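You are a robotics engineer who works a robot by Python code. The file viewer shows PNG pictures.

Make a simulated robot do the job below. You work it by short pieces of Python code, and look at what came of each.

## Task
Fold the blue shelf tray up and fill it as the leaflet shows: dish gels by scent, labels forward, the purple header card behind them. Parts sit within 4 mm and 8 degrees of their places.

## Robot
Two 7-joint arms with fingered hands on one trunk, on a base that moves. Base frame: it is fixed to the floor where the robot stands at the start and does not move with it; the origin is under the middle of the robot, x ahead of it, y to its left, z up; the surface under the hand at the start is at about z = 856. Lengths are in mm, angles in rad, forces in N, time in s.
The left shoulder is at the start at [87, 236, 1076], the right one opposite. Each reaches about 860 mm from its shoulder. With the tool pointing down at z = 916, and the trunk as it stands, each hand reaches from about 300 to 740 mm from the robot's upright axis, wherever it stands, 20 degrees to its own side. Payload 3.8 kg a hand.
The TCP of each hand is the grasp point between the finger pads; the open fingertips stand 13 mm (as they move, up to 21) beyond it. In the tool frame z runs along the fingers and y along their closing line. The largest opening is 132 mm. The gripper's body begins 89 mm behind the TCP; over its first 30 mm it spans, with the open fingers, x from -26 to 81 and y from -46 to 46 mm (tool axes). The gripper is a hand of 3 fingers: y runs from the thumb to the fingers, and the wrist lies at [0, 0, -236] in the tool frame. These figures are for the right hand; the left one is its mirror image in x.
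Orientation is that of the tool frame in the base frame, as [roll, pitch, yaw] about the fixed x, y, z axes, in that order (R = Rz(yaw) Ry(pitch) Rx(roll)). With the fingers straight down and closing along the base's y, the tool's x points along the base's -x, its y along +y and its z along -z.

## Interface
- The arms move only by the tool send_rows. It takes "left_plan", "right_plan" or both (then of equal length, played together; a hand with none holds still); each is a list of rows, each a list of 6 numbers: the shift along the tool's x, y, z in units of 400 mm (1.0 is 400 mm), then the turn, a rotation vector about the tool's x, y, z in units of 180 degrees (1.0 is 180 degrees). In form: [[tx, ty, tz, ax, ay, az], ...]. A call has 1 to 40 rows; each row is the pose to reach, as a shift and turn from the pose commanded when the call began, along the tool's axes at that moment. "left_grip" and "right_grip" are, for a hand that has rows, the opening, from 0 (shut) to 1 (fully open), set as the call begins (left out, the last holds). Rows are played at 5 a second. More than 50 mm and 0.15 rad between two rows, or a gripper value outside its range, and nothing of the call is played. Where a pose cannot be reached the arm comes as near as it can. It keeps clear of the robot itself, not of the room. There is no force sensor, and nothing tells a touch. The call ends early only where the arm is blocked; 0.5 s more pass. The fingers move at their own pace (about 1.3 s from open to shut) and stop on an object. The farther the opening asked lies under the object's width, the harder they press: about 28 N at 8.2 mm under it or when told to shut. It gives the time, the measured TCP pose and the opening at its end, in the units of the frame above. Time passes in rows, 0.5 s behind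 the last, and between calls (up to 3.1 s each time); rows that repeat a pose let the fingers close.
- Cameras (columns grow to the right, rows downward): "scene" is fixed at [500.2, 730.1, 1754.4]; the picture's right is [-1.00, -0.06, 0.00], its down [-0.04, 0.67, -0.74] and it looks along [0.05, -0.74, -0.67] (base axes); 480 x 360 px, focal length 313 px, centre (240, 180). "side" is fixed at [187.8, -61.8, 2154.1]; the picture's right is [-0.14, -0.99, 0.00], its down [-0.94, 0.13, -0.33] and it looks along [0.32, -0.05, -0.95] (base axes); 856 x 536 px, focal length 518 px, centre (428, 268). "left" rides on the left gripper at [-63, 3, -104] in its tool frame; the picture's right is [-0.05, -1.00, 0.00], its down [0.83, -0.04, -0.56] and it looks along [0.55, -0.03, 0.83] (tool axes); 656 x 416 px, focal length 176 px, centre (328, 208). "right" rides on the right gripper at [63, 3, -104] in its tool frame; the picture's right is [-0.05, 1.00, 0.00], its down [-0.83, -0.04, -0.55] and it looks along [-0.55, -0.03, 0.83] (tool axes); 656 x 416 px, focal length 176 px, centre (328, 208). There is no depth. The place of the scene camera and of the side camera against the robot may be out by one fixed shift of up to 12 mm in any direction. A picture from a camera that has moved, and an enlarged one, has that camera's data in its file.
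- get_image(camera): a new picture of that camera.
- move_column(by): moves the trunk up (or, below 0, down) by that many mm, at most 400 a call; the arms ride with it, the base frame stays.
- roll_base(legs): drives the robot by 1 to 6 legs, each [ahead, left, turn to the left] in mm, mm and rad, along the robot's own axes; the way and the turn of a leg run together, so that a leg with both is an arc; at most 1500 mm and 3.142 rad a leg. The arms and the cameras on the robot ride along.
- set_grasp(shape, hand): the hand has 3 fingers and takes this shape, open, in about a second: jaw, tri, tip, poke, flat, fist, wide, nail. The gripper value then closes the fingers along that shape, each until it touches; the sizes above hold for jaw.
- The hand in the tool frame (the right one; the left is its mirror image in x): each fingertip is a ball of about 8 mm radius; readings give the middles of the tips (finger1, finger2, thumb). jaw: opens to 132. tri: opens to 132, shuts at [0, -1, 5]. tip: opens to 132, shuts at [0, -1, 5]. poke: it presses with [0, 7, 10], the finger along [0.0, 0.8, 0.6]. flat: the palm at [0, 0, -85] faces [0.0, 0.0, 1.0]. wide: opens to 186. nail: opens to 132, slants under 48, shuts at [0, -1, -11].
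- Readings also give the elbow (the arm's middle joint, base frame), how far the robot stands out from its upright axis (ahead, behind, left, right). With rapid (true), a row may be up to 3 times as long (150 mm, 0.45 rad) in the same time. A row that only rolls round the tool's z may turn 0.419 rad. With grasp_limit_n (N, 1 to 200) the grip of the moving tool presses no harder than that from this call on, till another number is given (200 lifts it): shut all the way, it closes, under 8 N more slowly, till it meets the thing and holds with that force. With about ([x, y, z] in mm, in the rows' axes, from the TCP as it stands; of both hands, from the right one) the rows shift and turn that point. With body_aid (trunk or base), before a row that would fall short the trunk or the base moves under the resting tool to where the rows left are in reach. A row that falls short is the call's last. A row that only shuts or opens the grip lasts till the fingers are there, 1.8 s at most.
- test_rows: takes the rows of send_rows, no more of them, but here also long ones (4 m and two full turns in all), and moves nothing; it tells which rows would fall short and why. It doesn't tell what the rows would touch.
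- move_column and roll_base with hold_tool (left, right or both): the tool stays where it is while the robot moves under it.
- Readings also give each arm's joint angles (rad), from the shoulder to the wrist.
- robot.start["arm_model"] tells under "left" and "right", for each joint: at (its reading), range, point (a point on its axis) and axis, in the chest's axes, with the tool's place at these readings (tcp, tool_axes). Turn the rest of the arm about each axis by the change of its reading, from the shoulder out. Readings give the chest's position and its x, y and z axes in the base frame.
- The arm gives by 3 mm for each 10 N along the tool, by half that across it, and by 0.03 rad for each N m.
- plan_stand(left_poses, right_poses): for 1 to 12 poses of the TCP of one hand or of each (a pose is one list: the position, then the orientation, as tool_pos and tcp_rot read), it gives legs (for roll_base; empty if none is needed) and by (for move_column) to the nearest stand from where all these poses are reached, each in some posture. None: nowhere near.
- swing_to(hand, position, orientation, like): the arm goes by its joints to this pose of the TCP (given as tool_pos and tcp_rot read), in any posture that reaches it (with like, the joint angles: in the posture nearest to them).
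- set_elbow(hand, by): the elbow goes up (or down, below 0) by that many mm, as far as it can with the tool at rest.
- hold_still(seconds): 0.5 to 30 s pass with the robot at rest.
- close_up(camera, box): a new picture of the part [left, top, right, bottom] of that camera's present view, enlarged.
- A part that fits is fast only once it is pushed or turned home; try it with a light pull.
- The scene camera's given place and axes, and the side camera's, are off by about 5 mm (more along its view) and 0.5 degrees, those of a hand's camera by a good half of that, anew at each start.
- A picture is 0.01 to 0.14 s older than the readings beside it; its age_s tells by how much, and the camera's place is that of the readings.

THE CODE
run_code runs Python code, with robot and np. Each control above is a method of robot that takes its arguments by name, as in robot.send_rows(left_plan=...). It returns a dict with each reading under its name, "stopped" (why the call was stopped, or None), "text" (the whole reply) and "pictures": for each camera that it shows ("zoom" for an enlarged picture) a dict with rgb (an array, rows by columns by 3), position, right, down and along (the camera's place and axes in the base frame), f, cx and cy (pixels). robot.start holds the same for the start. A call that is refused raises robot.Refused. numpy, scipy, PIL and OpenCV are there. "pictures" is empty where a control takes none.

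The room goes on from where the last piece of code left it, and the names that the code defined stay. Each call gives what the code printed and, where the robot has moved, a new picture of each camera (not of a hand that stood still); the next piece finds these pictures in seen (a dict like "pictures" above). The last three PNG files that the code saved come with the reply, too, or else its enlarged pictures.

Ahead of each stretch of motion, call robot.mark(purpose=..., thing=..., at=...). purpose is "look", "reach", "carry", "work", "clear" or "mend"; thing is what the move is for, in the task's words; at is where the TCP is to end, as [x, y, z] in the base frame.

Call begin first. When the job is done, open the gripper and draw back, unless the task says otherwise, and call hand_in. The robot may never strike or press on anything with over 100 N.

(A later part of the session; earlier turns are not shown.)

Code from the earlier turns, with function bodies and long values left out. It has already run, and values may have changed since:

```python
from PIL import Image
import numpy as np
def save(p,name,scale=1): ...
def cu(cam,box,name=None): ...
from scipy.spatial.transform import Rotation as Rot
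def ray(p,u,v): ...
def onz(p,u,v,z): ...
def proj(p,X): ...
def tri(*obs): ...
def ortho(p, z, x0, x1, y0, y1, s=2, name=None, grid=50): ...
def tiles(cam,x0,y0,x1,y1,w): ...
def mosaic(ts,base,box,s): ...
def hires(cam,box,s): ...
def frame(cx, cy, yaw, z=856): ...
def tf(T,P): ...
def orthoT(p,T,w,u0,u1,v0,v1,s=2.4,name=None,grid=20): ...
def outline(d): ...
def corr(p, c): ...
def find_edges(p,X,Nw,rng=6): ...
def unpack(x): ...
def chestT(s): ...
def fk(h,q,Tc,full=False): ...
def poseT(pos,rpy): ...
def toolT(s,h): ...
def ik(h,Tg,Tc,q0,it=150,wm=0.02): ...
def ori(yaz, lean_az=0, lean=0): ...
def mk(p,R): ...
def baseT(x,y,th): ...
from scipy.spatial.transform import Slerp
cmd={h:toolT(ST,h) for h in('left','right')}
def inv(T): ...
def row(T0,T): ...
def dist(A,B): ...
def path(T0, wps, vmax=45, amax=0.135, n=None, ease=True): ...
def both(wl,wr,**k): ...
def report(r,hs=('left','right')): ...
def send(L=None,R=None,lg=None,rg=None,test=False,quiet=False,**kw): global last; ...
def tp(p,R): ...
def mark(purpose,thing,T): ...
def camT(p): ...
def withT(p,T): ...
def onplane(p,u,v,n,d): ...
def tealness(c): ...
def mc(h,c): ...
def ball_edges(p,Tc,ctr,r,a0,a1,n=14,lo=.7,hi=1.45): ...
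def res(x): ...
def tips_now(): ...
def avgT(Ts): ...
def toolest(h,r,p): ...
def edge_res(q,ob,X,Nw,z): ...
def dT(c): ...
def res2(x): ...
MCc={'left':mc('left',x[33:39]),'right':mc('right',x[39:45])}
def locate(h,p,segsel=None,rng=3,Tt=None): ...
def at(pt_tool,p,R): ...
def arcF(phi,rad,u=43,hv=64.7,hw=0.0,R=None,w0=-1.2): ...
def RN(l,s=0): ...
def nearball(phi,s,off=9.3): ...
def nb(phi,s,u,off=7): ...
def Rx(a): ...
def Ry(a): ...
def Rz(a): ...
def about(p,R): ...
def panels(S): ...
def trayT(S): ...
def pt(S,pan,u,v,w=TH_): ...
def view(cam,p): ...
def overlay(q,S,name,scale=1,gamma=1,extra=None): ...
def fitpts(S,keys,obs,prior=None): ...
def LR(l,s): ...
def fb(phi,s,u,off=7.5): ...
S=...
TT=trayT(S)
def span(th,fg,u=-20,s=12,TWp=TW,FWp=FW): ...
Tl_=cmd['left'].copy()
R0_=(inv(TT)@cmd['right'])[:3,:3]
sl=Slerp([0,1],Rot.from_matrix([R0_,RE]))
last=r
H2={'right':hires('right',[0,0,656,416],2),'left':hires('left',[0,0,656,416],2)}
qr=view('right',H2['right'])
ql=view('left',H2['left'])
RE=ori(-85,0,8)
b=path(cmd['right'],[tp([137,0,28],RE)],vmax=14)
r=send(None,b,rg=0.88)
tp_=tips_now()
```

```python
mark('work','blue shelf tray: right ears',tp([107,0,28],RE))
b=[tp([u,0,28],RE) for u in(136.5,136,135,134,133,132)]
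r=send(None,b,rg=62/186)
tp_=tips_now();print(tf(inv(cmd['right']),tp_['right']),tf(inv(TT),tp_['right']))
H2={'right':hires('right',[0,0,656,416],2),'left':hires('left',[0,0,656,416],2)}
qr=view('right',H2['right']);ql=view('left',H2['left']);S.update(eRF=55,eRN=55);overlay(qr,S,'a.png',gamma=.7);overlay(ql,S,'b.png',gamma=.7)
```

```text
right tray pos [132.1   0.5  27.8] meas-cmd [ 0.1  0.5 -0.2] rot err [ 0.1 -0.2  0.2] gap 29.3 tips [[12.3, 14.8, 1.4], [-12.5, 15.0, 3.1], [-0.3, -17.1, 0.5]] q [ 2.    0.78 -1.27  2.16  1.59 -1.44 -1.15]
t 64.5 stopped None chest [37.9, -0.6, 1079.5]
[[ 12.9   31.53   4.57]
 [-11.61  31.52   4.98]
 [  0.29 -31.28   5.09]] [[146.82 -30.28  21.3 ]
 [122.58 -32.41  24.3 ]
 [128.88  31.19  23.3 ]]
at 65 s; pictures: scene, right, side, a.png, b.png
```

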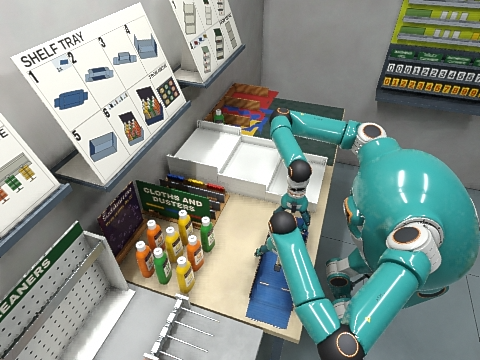

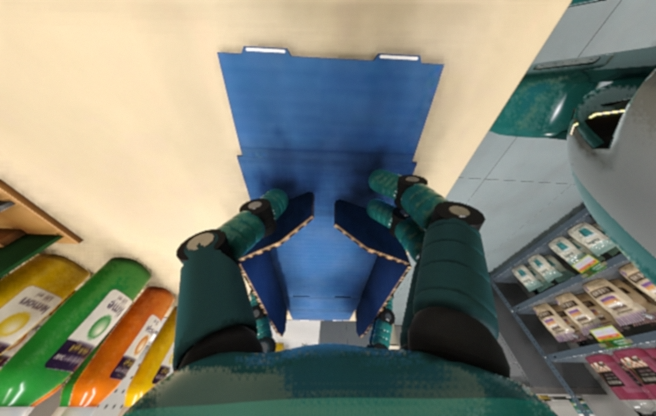

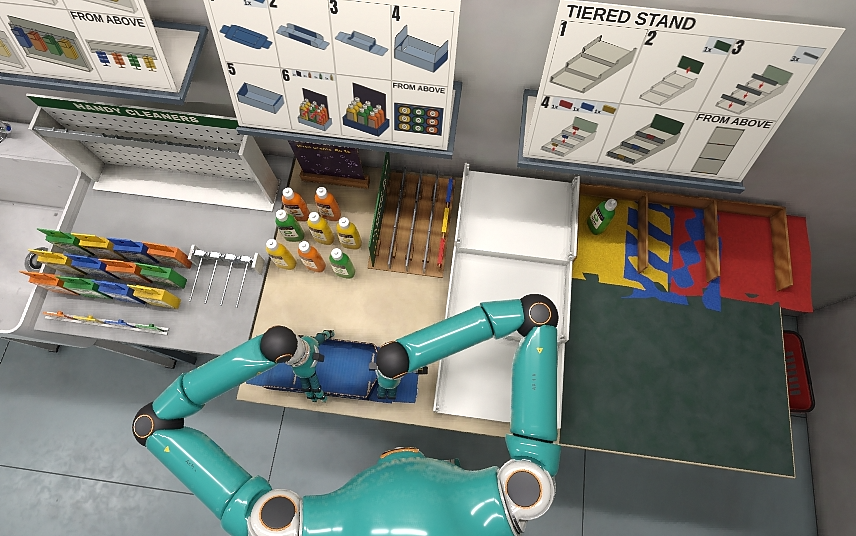

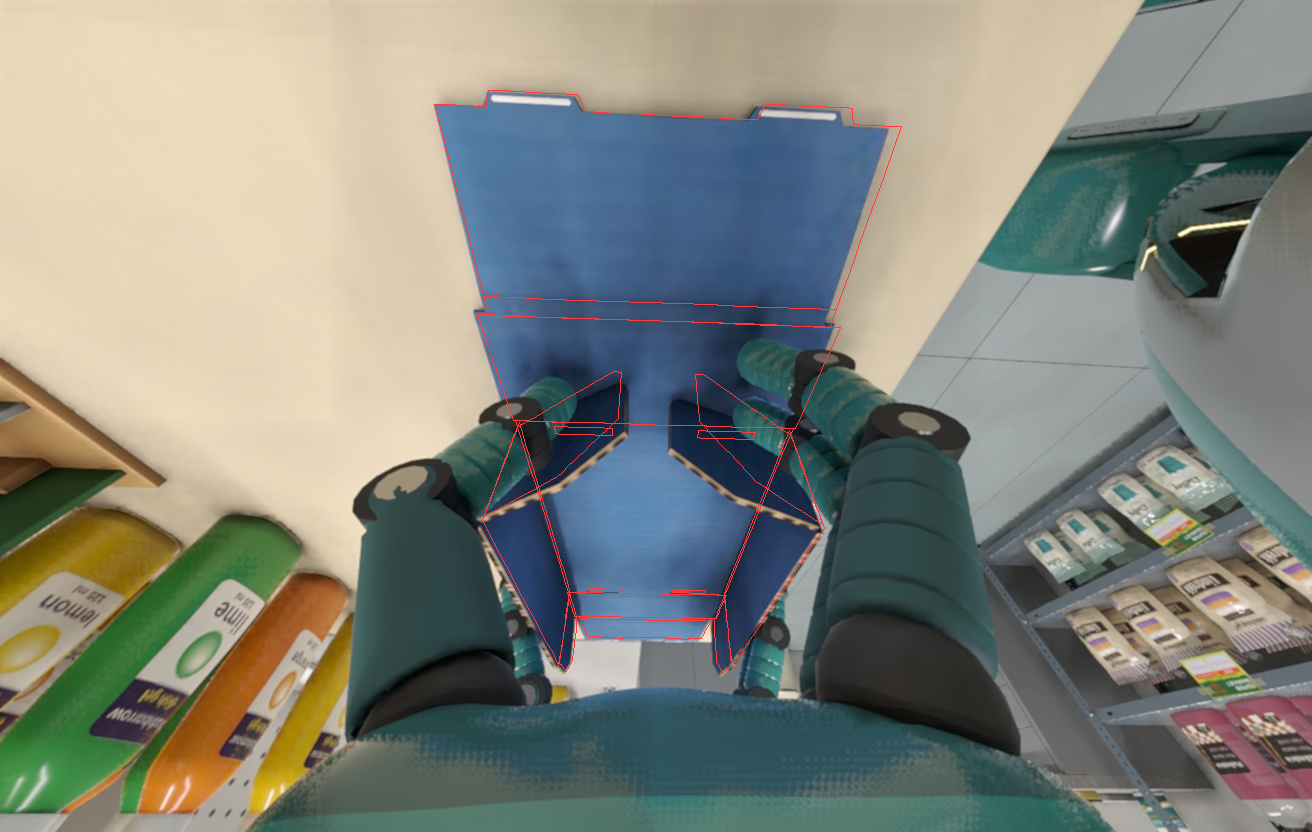

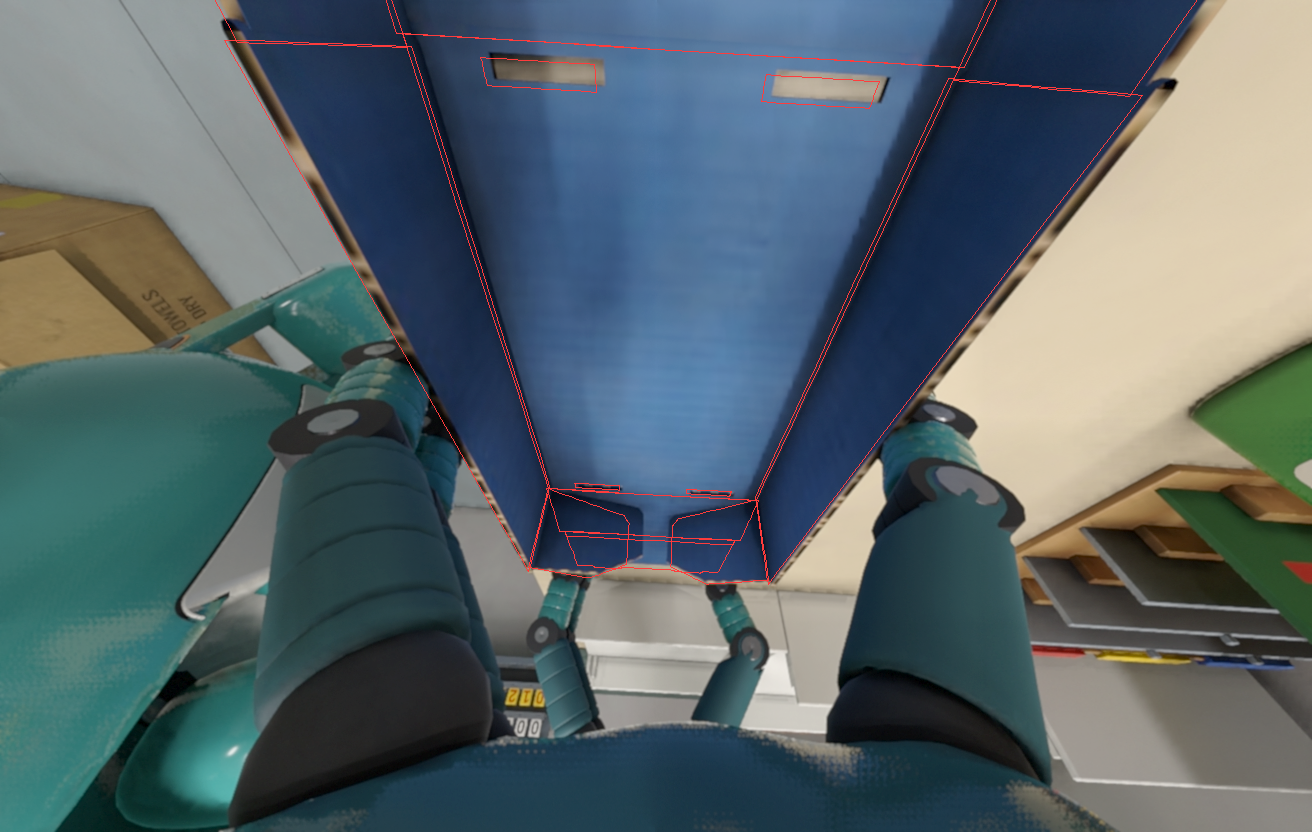

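```python
b=[tp([u,0,27],ori(az,0,8)) for u,az in((127,-83),(120,-81),(113,-80.5),(108,-80.5),(106.5,-80.5))]
r=send(None,b)
H2={'right':hires('right',[0,0,656,416],2),'left':hires('left',[0,0,656,416],2)}
qr=view('right',H2['right']);ql=view('left',H2['left']);S.update(eRF=95,eRN=95);overlay(qr,S,'a.png',gamma=.7);overlay(ql,S,'b.png',gamma=.7)
print(last['left_finger_gap'],last['left_fingertips'])
```

```text
right tray pos [107.8   0.2  26. ] meas-cmd [ 1.3  0.2 -1. ] rot err [-0.1 -0.5 -0.1] gap 60.0 tips [[11.8, 38.7, 4.8], [-11.7, 38.7, 4.6], [0.1, -38.7, 3.5]] q [ 2.01  0.7  -1.28  2.08  1.58 -1.45 -1.23]
t 66.3 stopped None chest [38.1, -0.5, 1079.5]
135.1 [[-11.9, 76.9, 4.2], [12.3, 74.8, 5.4], [0.4, -80.6, 0.7]]
at 66 s; pictures: scene, right, side, a.png, b.png
```

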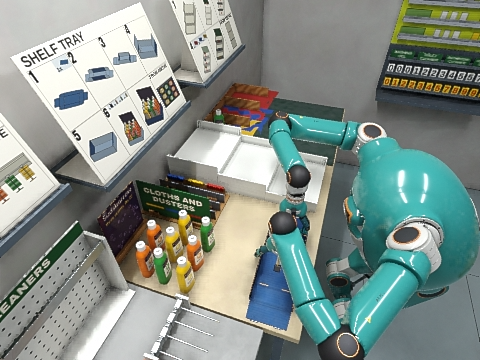

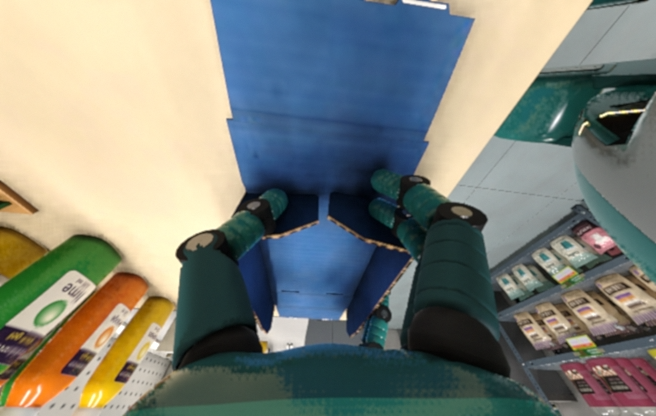

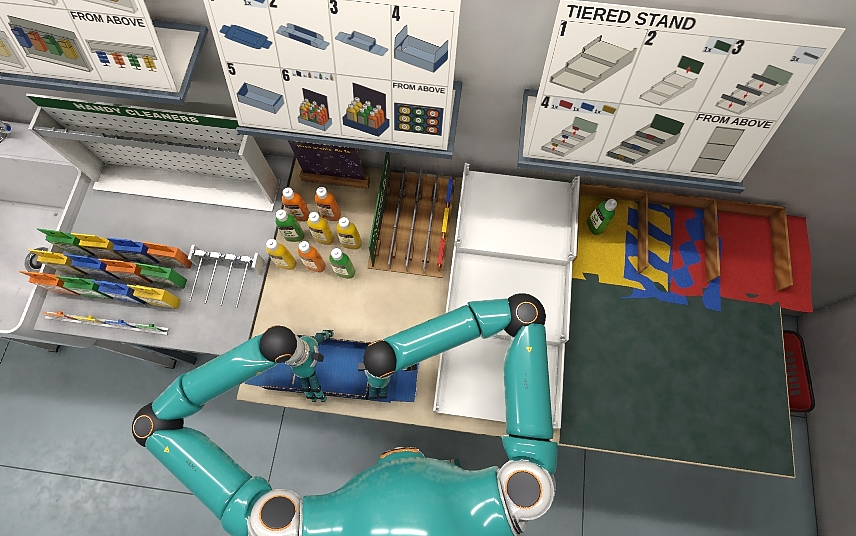

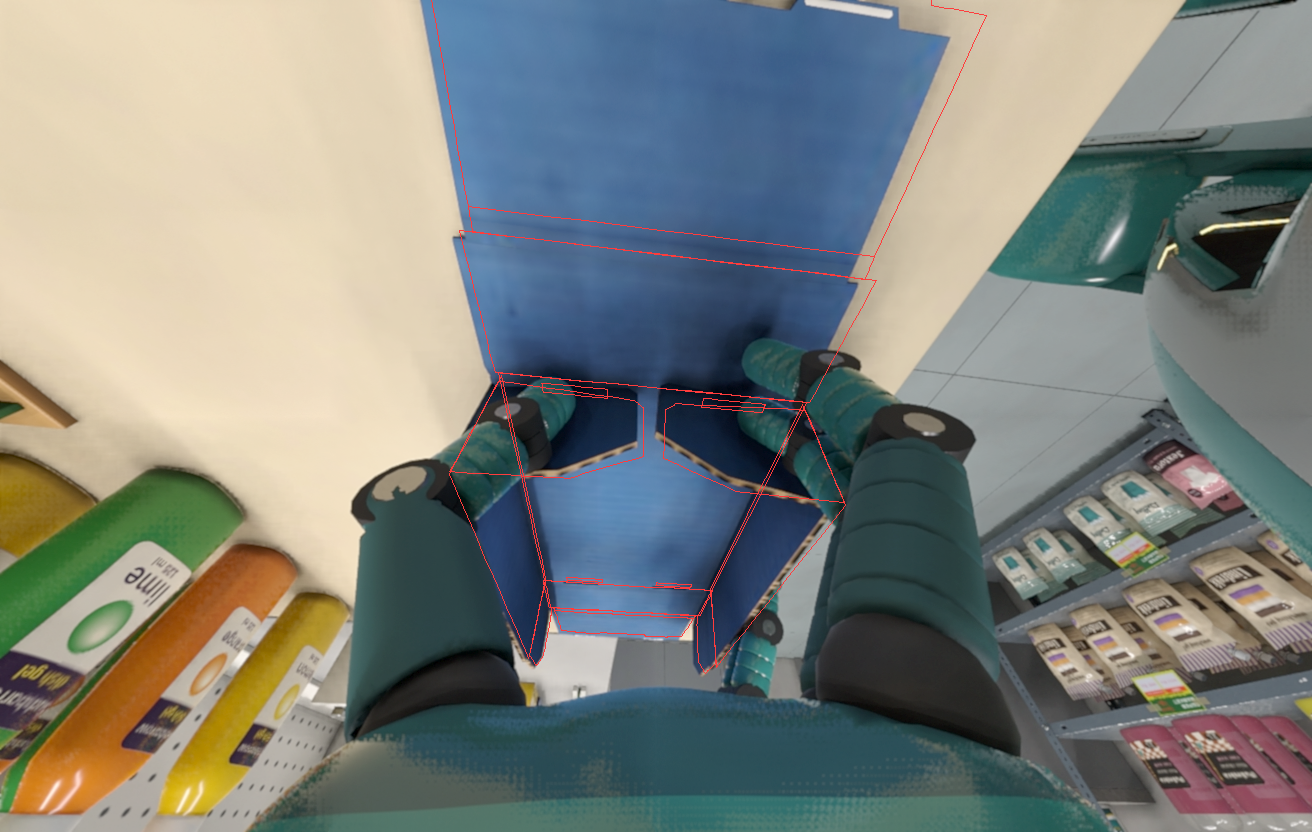

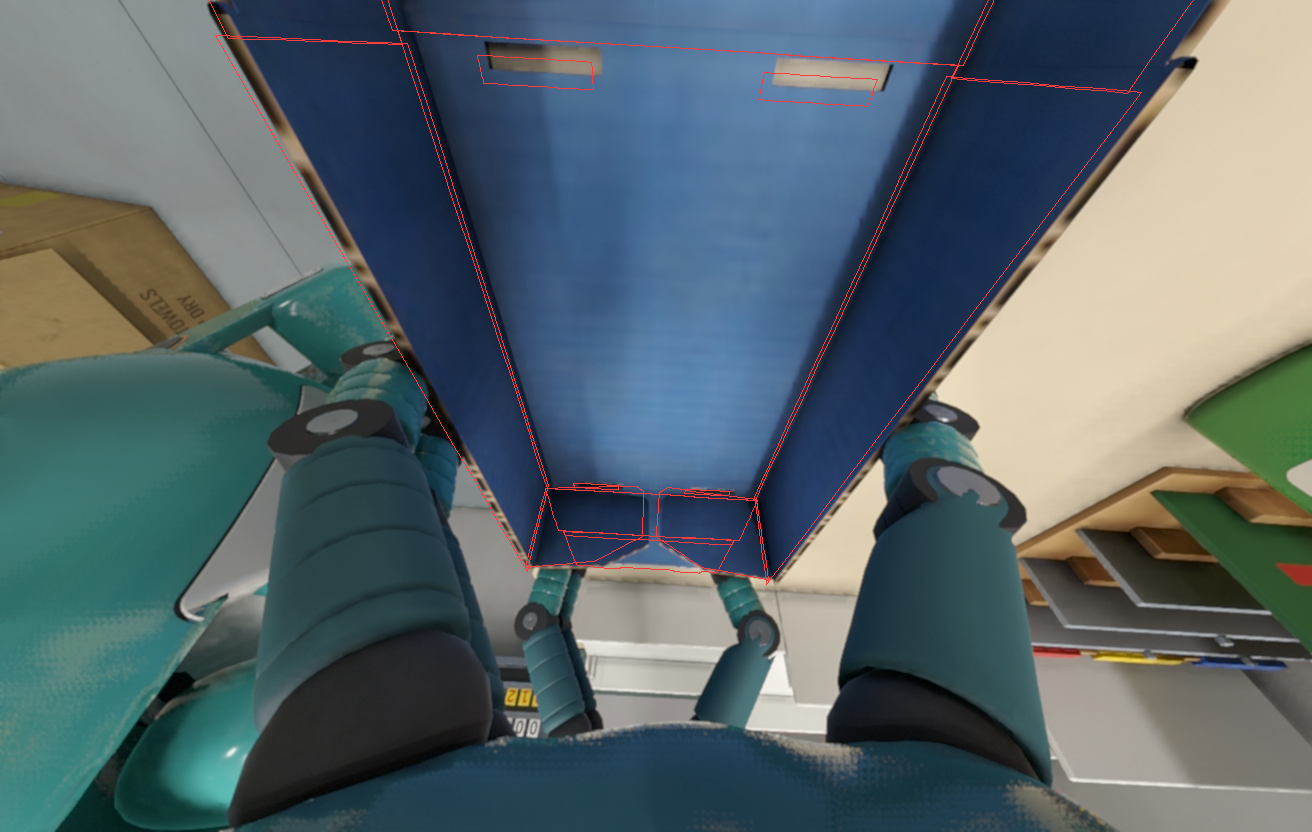

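```python
zr=cu('right',[260,160,400,260],'a.png');im=np.asarray(zr['rgb']).astype(float);Image.fromarray((255*(im/255)**0.6).astype(np.uint8)).save('a.png')
S=fitpts(S,['x','y','yaw','F','N','R1','eRF','eRN'],[(qr,'R3',(209.2,-59.8),(948,39)),(qr,'R1',(151.5,67),(453,237)),(qr,'R1',(151.5,-67),(857,283)),
 (ql,'base',(-89.4,-48.3),(488,69)),(ql,'base',(-89.4,20.8),(774,85)),(ql,'base',(-89.4,48.3),(886,91)),(ql,'F',(-95.5,118.4),(1181,66)),(ql,'N',(-95.5,-118.4),(221,12)),
 (qr,'eRF',(156.4,100.6),(637,448)),(qr,'eRN',(156.4,-100.6),(656,438)),(qr,'eRN',(131.5,-114.1),(727,484))])
overlay(view('right',zr),S,'b.png',gamma=.6)
```

```text
{'x': 397.7, 'y': 144.53, 'yaw': -14.28, 'N': 92.33, 'F': 92.47, 'R1': -0.67, 'eRF': 88.92, 'eRN': 83.79} res [1.1 0.1 0.6 0.8 0.2 0.3 0.4 0.5 0.2 0.5 0.7]
at 66 s; pictures: a.png, b.png
```

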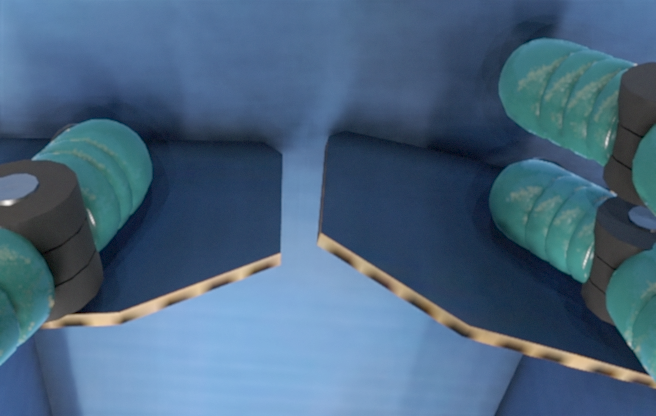

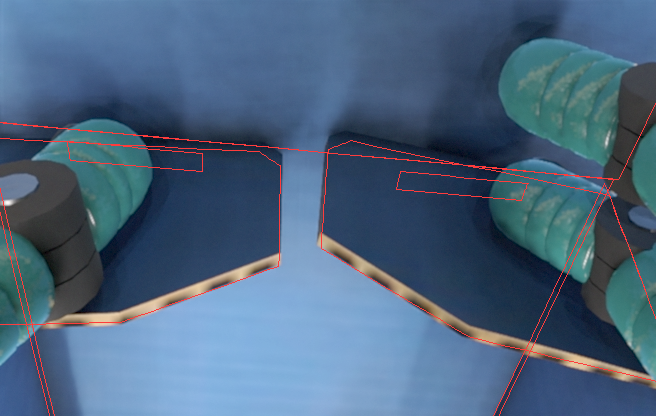

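```python
TT=trayT(S);p0=(inv(TT)@cmd['right'])[:3,3];print(p0)
b=[tp(p0+[du,dv,0],ori(az,0,8)) for du,dv,az in((-2,1,-82),(-3.8,2,-83))]
r=send(None,b)
H2={'right':hires('right',[0,0,656,416],2),'left':hires('left',[0,0,656,416],2)}
qr=view('right',H2['right']);ql=view('left',H2['left']);S.update(eRF=92,eRN=92);overlay(qr,S,'a.png',gamma=.7);overlay(ql,S,'b.png',gamma=.7)
```

```text
[109.29  -3.45  27.  ]
right tray pos [108.3  -1.4  25.4] meas-cmd [ 2.8  0.  -1.6] rot err [ 0.1 -0.4  0.4] gap 62.8 tips [[11.8, 38.7, 4.8], [-12.6, 40.1, 5.5], [-0.4, -40.1, 4.5]] q [ 2.01  0.69 -1.28  2.07  1.58 -1.45 -1.2 ]
t 67.1 stopped None chest [37.8, -0.8, 1079.5]
at 67 s; pictures: scene, side, a.png, b.png
```

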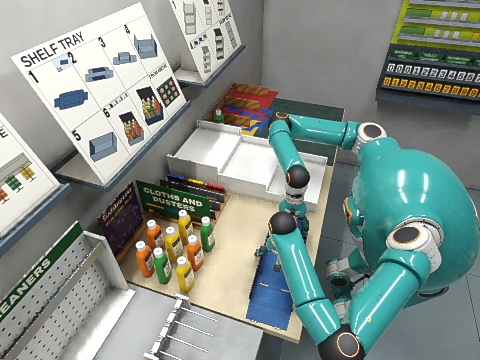

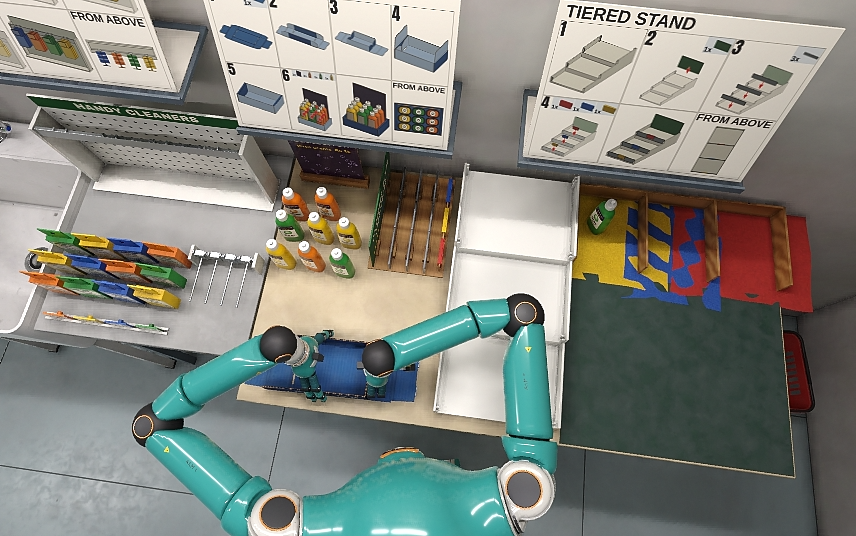

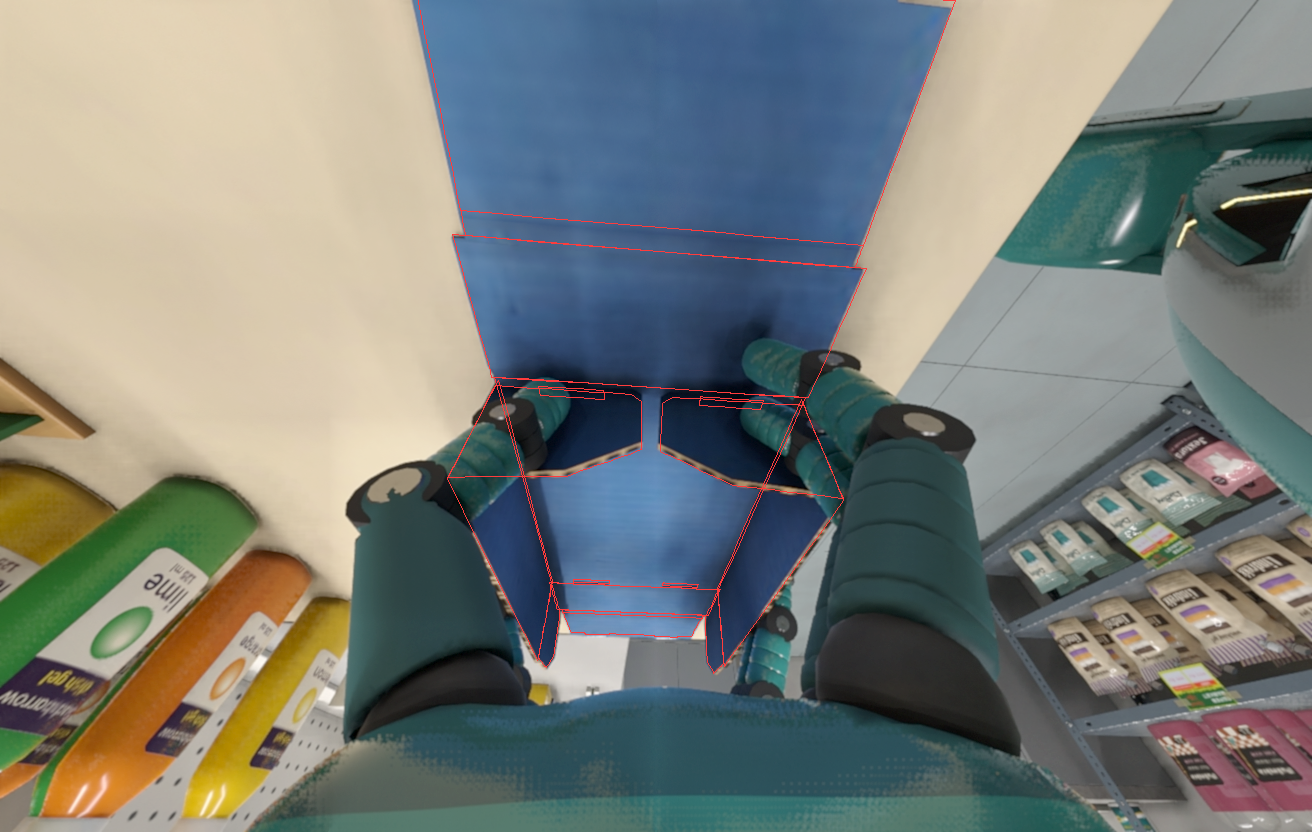

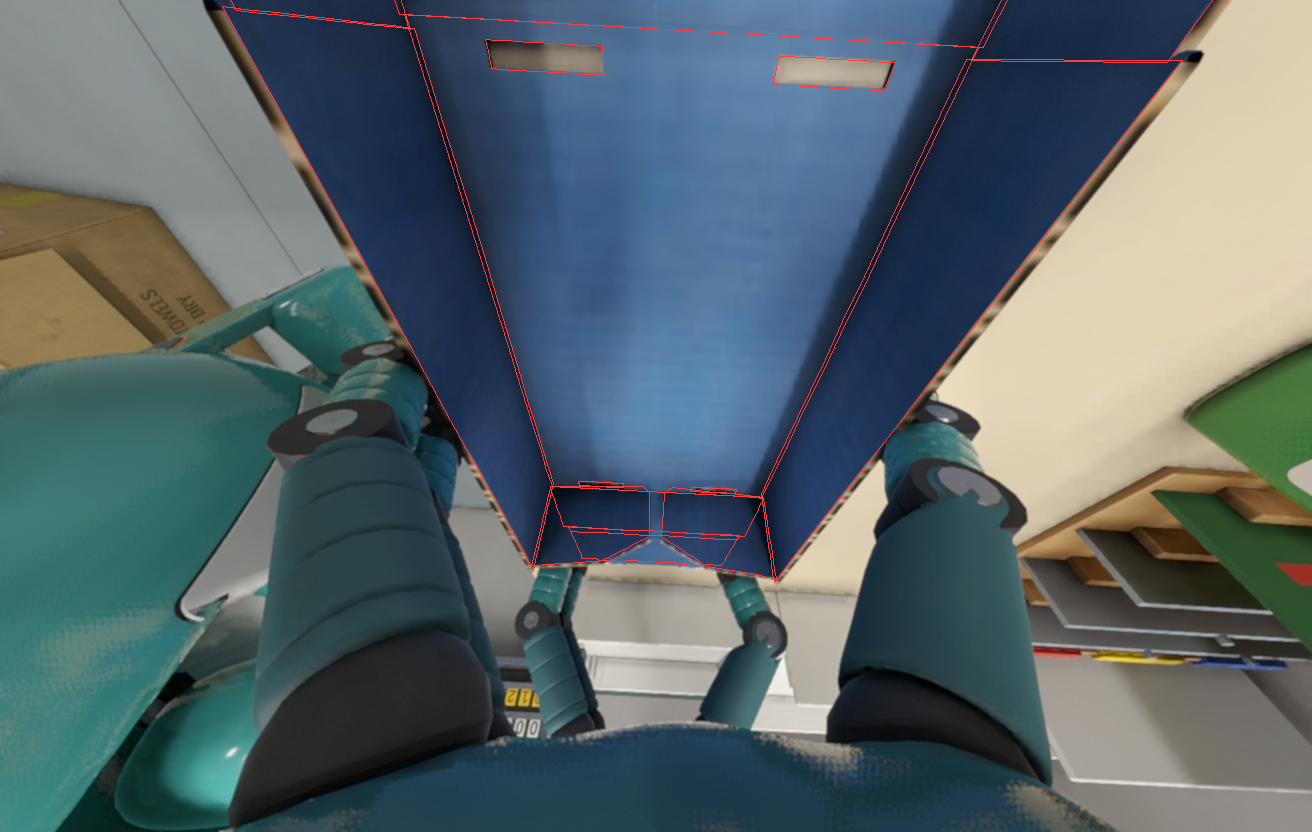

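```python
q=withT(H2['right'],MCc['right'])
for n,uv,xx in(('f DIP',(829,357),21),('f PIP',(924,424),22),('t DIP',(503,410),10),('t PIP',(393,483),11)):
    print(n,onplane(q,*uv,[1,0,0],xx))
za=cu('side',[415,300,495,430],'a.png');zb=cu('scene',[240,150,345,230],'b.png')
zc=cu('side',[150,225,300,410],'c.png')
```

```text
f DIP [ 21.    49.85 -13.6 ]
f PIP [ 22.    54.17 -48.34]
t DIP [ 10.   -46.09 -15.98]
t PIP [ 11.   -59.88 -47.12]
at 67 s; pictures: a.png, b.png, c.png
```

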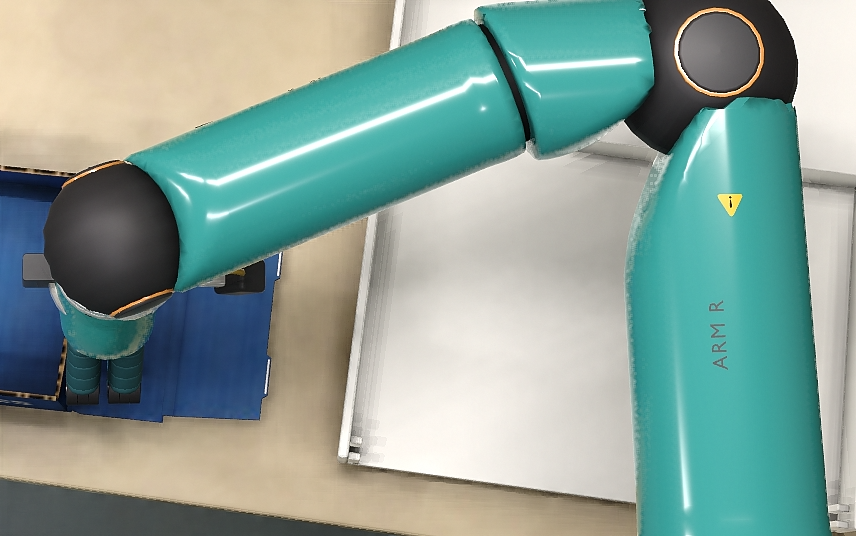

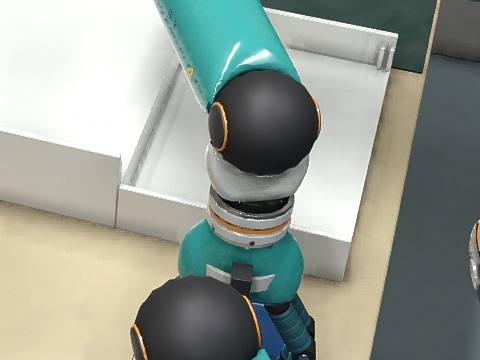

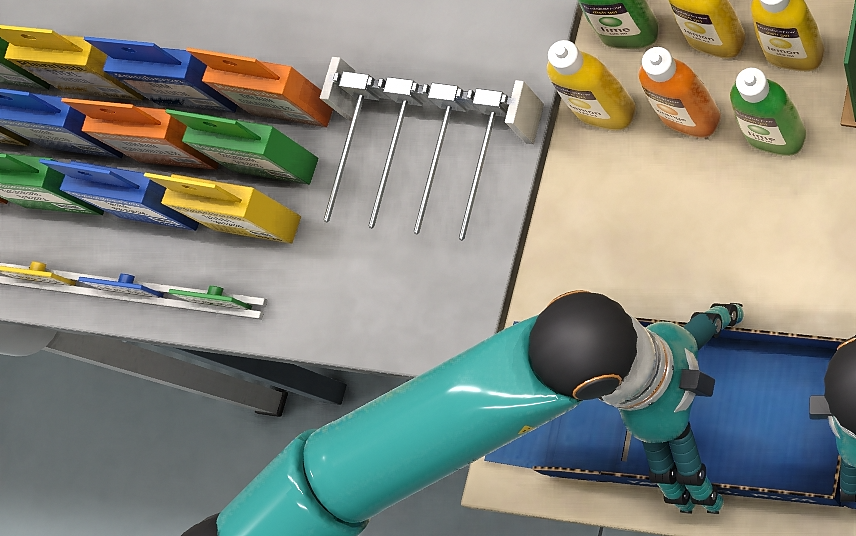

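```python
qa,qb,qc=view('side',za),view('scene',zb),view('side',zc)
Ti=inv(TT)
X,e=tri((qa,338,457),(qb,349,243));print('stand front top',tf(Ti,X),e)
print('stand front bottom',tf(Ti,onz(qb,341,282,850.7)),'step bottom',tf(Ti,onz(qb,114,229,850.7)))
P=onz(qb,114,229,850.7)
for uv in((118,186),(119,155)):
    o,dd=ray(qb,*uv);t=((P-o)[:2]@dd[:2])/(dd[:2]@dd[:2]);print(tf(Ti,o+t*dd))
print('table corner',tf(Ti,onz(qc,461,506,850.7)),tf(Ti,onz(qc,560,130,850.7)))
zd=cu('scene',[130,280,310,360]);qd=view('scene',zd);save(zd,'a.png',2)
```

```text
stand front top [256.24 -77.41  48.85] [0.5698601631482996, 0.569860163148366]
stand front bottom [257.26 -77.73   0.  ] step bottom [260.75 122.31   0.  ]
[260.92 121.46  53.22]
[260.73 122.42  89.57]
table corner [-222.3   -98.89    0.  ] [-206.98  237.65    0.  ]
at 67 s; pictures: a.png
```

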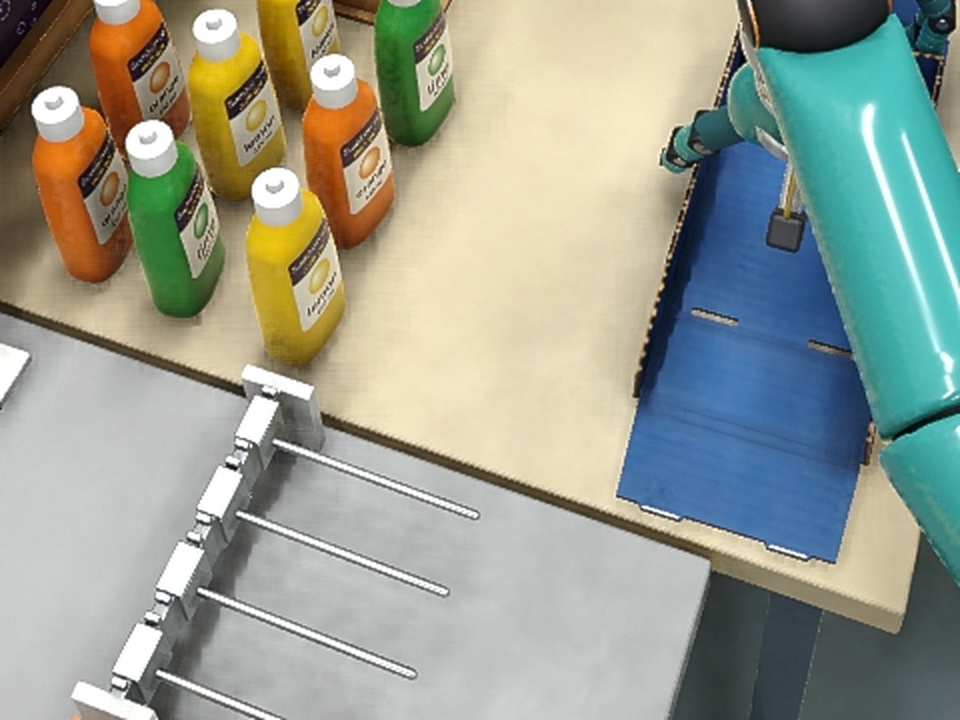

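```python
S2=dict(S);c=tf(TT,[-18,25,0]);S2.update(x=c[0],y=c[1],yaw=-16.7,eRF=91,eRN=91,R1=0)
TT_old=TT;TT=trayT(S2)
GL=inv(TT_old)@cmd['left']      # left hand in the tray frame
def Lat(w,T=None): return (TT if T is None else T)@mk([0,0,w],np.eye(3))@GL
TJ=np.array([0,-26,4.]);FJ=np.array([0,25.5,4.5])   # tips at opening 35
RH=ori(180,0,30)
R0_=(inv(TT)@cmd['right'])[:3,:3];sl=Slerp([0,1],Rot.from_matrix([R0_,RH]));p0=(inv(TT)@cmd['right'])[:3,3]
b=path(cmd['right'],[tp(p0+[16,0,8],sl(.03).as_matrix()),tp(p0+[40,4,55],sl(.25).as_matrix()),tp([196,-5,105],sl(.7).as_matrix()),at(TJ,[228,0,70],RH)],amax=.145)
a=[cmd['left']]*4+path(cmd['left'],[TT_old@mk([0,0,12],np.eye(3))@GL,Lat(52)],n=len(b)-4)
print(len(a),len(b))
send(a,b,test=True)
```

```text
14 14
every row is in reach
left fingertips at the last pose, as now bent (base frame): [[356.0, 204.0, 934.0], [351.0, 181.0, 938.0], [504.0, 146.0, 934.0]]
right fingertips at the last pose, as now bent (base frame): [[365.0, -5.0, 953.0], [389.0, -11.0, 953.0], [357.0, -75.0, 914.0]]
at 67 s; pictures: scene, side
```

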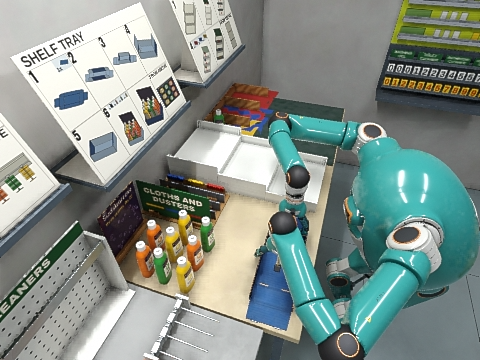

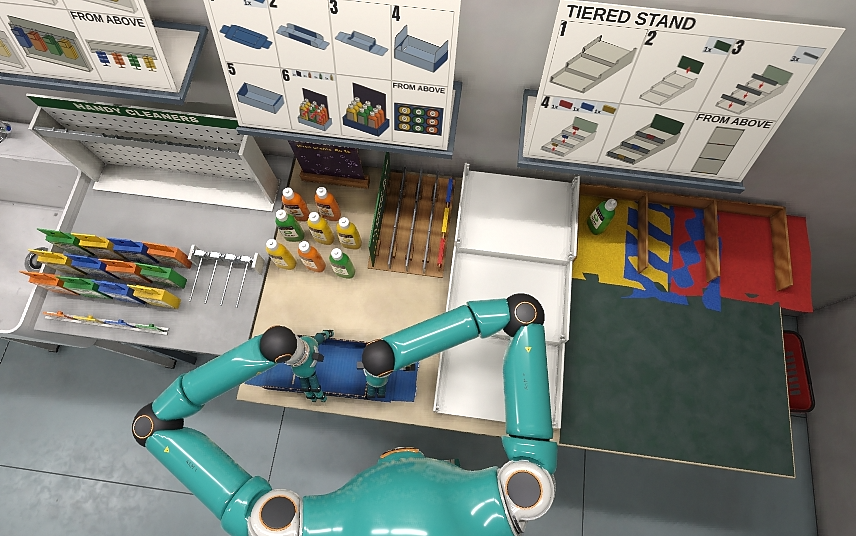

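```python
mark('reach','blue shelf tray: right end flap',at(TJ,[195,0,40],RH))
r=send(a,b,rg=35/186)
H2={'right':hires('right',[0,0,656,416],2),'left':hires('left',[0,0,656,416],2)}
S=dict(S2,z=850.7+52)
qr=view('right',H2['right']);ql=view('left',H2['left']);overlay(qr,S,'a.png',gamma=.7);overlay(ql,S,'b.png',gamma=.7)
```

```text
left tray pos [-14.1  -3.7  86.4] meas-cmd [ 0.2  0.2 -1.2] rot err [-0.2 -0.  -0.1] gap 133.8 tips [[-11.8, 77.2, 4.2], [12.4, 73.3, 4.8], [-0.6, -80.2, 1.1]] q [ 1.56  1.22 -0.7   2.05 -1.31  1.74  0.92]
right tray pos [208.2   0.8  85.3] meas-cmd [ 0.7  0.8 -1.2] rot err [-0.2 -0.3  0.2] gap 34.9 tips [[12.9, 25.2, 5.4], [-12.0, 25.3, 5.0], [-0.2, -26.7, 3.8]] q [ 1.88  1.28 -1.11  2.46  1.6  -1.09  0.38]
t 71.1 stopped None chest [39.5, 1.0, 1080.2]
at 71 s; pictures: scene, right, left, side, a.png, b.png
```

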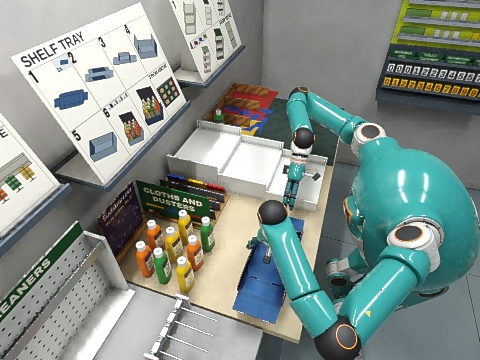

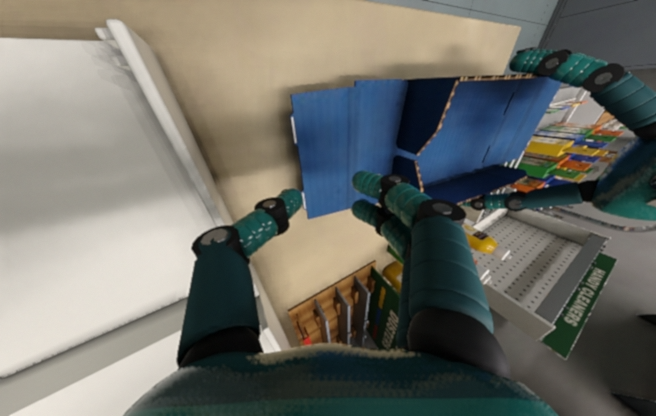

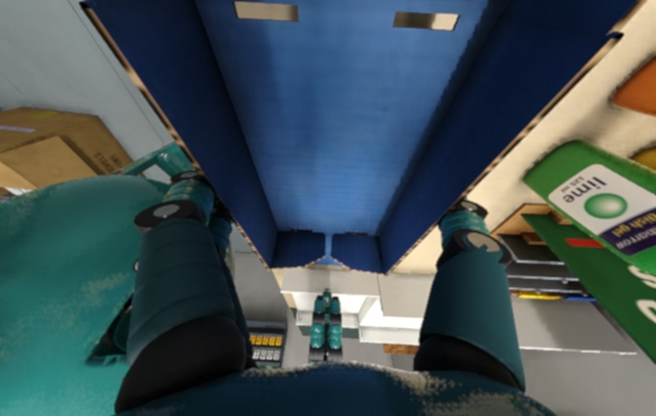

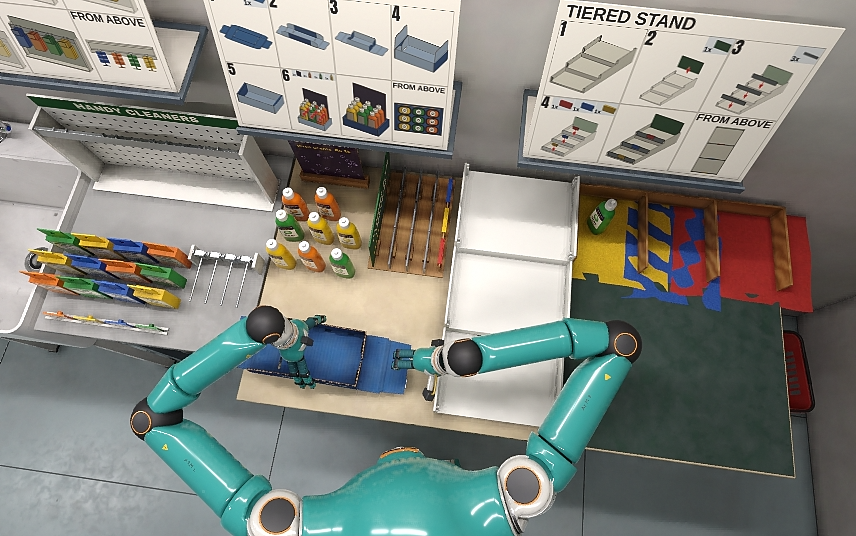

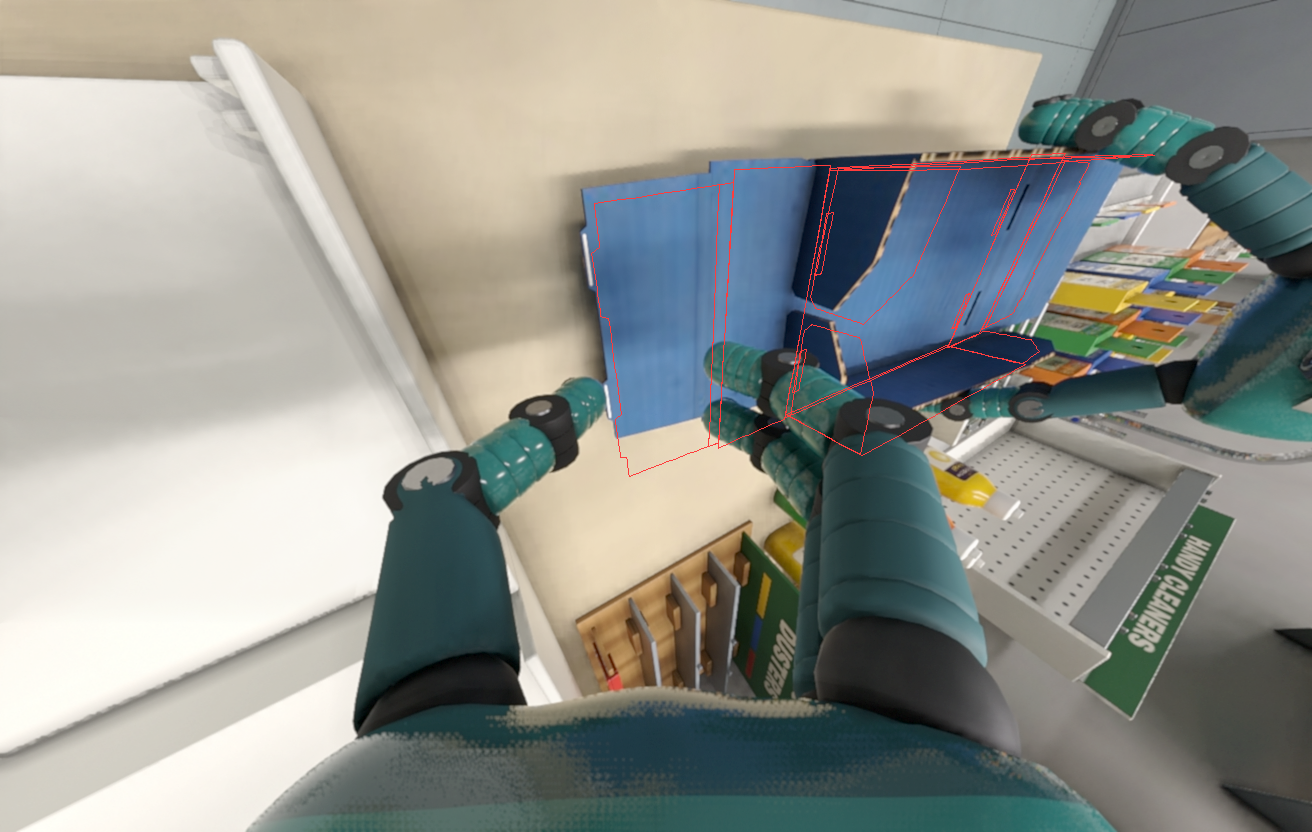

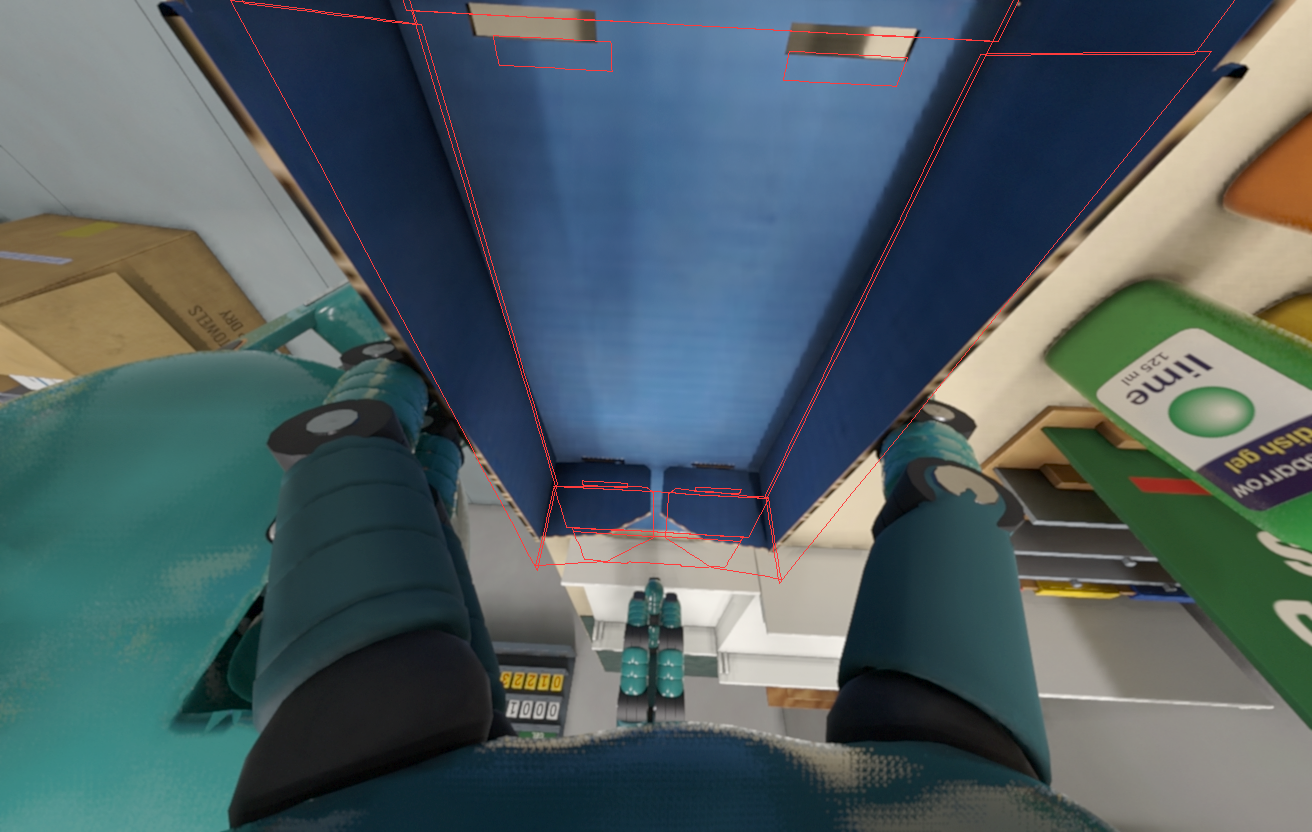

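```python
S=fitpts(dict(S,ry=5),['x','y','z','yaw','rx','ry','R1'],[(qr,'R3',(209.2,-59.8),(582,189)),(qr,'R3',(209.2,59.8),(616,437)),(qr,'R1',(151.5,-67),(710,162)),(qr,'N',(95.5,-118.4),(917,162)),
 (ql,'base',(-89.4,-48.3),(474,36)),(ql,'base',(-89.4,20.8),(786,53)),(ql,'base',(-89.4,48.3),(907,61)),(ql,'F',(-95.5,118.4),(1228,75)),(ql,'N',(-95.5,-118.4),(176,15)),(ql,'F',(95.5,118.4),(771,547)),(ql,'N',(95.5,-118.4),(548,536))],prior={'R1':1})
for n,u in(('R3',209.2),('R3',190),('R3',160),('base',97),('base',-97),('L3',-209)): print(n,u,tf(inv(TT),pt(S,n,u,0,0)))
z=cu('scene',[225,200,325,330],'a.png')
```

```text
{'x': 425.73, 'y': 161.88, 'yaw': -16.8, 'N': 92.33, 'F': 92.47, 'R1': 0.71, 'eRF': 91, 'eRN': 91, 'z': 897.18, 'ry': 7.26, 'rx': -1.04} res [1.  0.8 1.1 1.5 0.2 0.1 0.3 0.1 0.3 1.3 3.2]
R3 209.2 [202.07  -3.17  21.42]
R3 190 [182.99  -3.1   23.61]
R3 160 [153.19  -2.99  27.03]
base 97 [90.59 -2.75 34.22]
base -97 [-101.86   -1.97   58.74]
L3 -209 [-212.96   -1.51   72.89]
at 71 s; pictures: a.png
```

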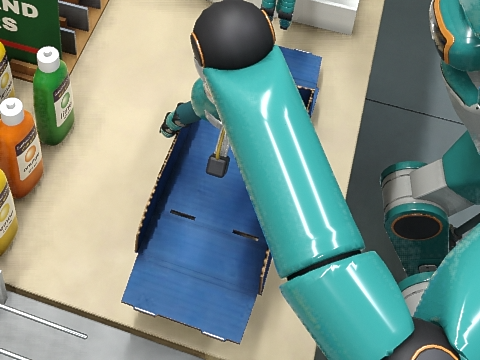

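```python
TJ=np.array([0,-29.5,4.]);FJ=np.array([0,29,4.5])
RH=ori(180,0,36)
b=[at(TJ,p,R_) for p,R_ in(([224,-2,58],ori(180,0,33)),([219,-2,43],RH),([217,-2,32],RH),([214,-2,30],RH),([204,-2,30.5],RH),([194,-2,31.5],RH),([192,-2,32],RH))]
a=[Lat(w) for w in(62,71,74)]
send(a,b,test=True)
```

```text
every row is in reach
left fingertips at the last pose, as now bent (base frame): [[356.0, 204.0, 955.0], [352.0, 180.0, 959.0], [503.0, 146.0, 955.0]]
right fingertips at the last pose, as now bent (base frame): [[370.0, 18.0, 914.0], [393.0, 11.0, 914.0], [370.0, -26.0, 885.0]]
at 71 s; pictures: scene, side
```

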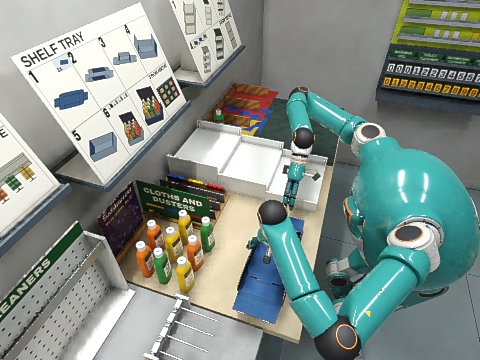

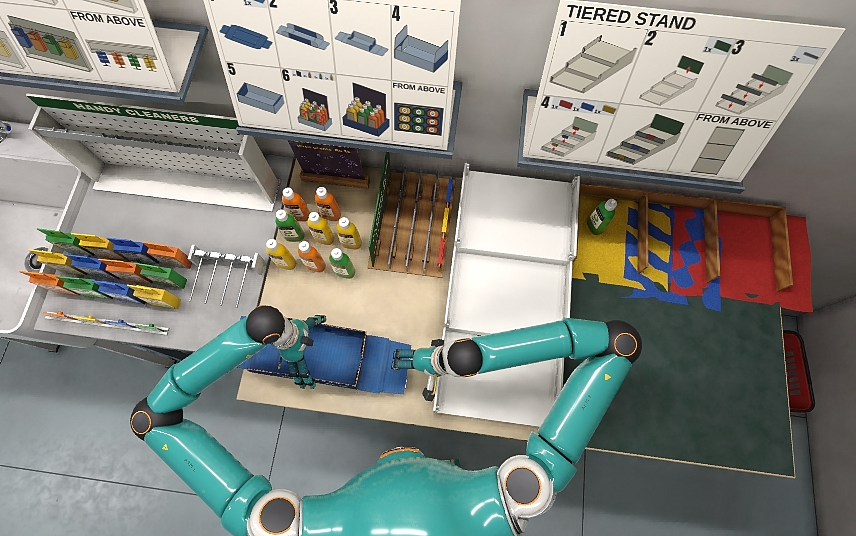

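```python
b=[at(TJ,p,R_) for p,R_ in(([222,-2,58],ori(180,0,33)),([216,-2,44],RH),([213.5,-2,33],RH),([212,-2,30],RH),([204,-2,30.5],RH),([194,-2,31.5],RH),([192,-2,32],RH))]
r=send(a,b,rg=42/186)
H2={'right':hires('right',[0,0,656,416],2)}
qr=view('right',H2['right']);overlay(qr,dict(S,z=S['z']+22),'a.png',gamma=.7)
```

```text
left tray pos [-15.1  -4.4 110.3] meas-cmd [-0.7 -0.5  0.7] rot err [-0.2 -0.  -0.2] gap 133.8 tips [[-11.8, 77.2, 4.2], [12.4, 73.3, 4.8], [-0.6, -80.2, 1.1]] q [ 1.61  1.22 -0.68  2.02 -1.27  1.78  0.94]
right tray pos [172.   -1.8  52.1] meas-cmd [ 1.5  0.2 -0.5] rot err [-0.2  0.1  0.2] gap 42.4 tips [[12.9, 28.8, 5.6], [-12.6, 28.5, 4.9], [0.3, -29.5, 4.0]] q [ 1.76  1.18 -1.16  2.45  1.35 -0.98  0.47]
t 72.9 stopped None chest [39.5, 0.9, 1080.2]
at 73 s; pictures: scene, right, left, side, a.png
```

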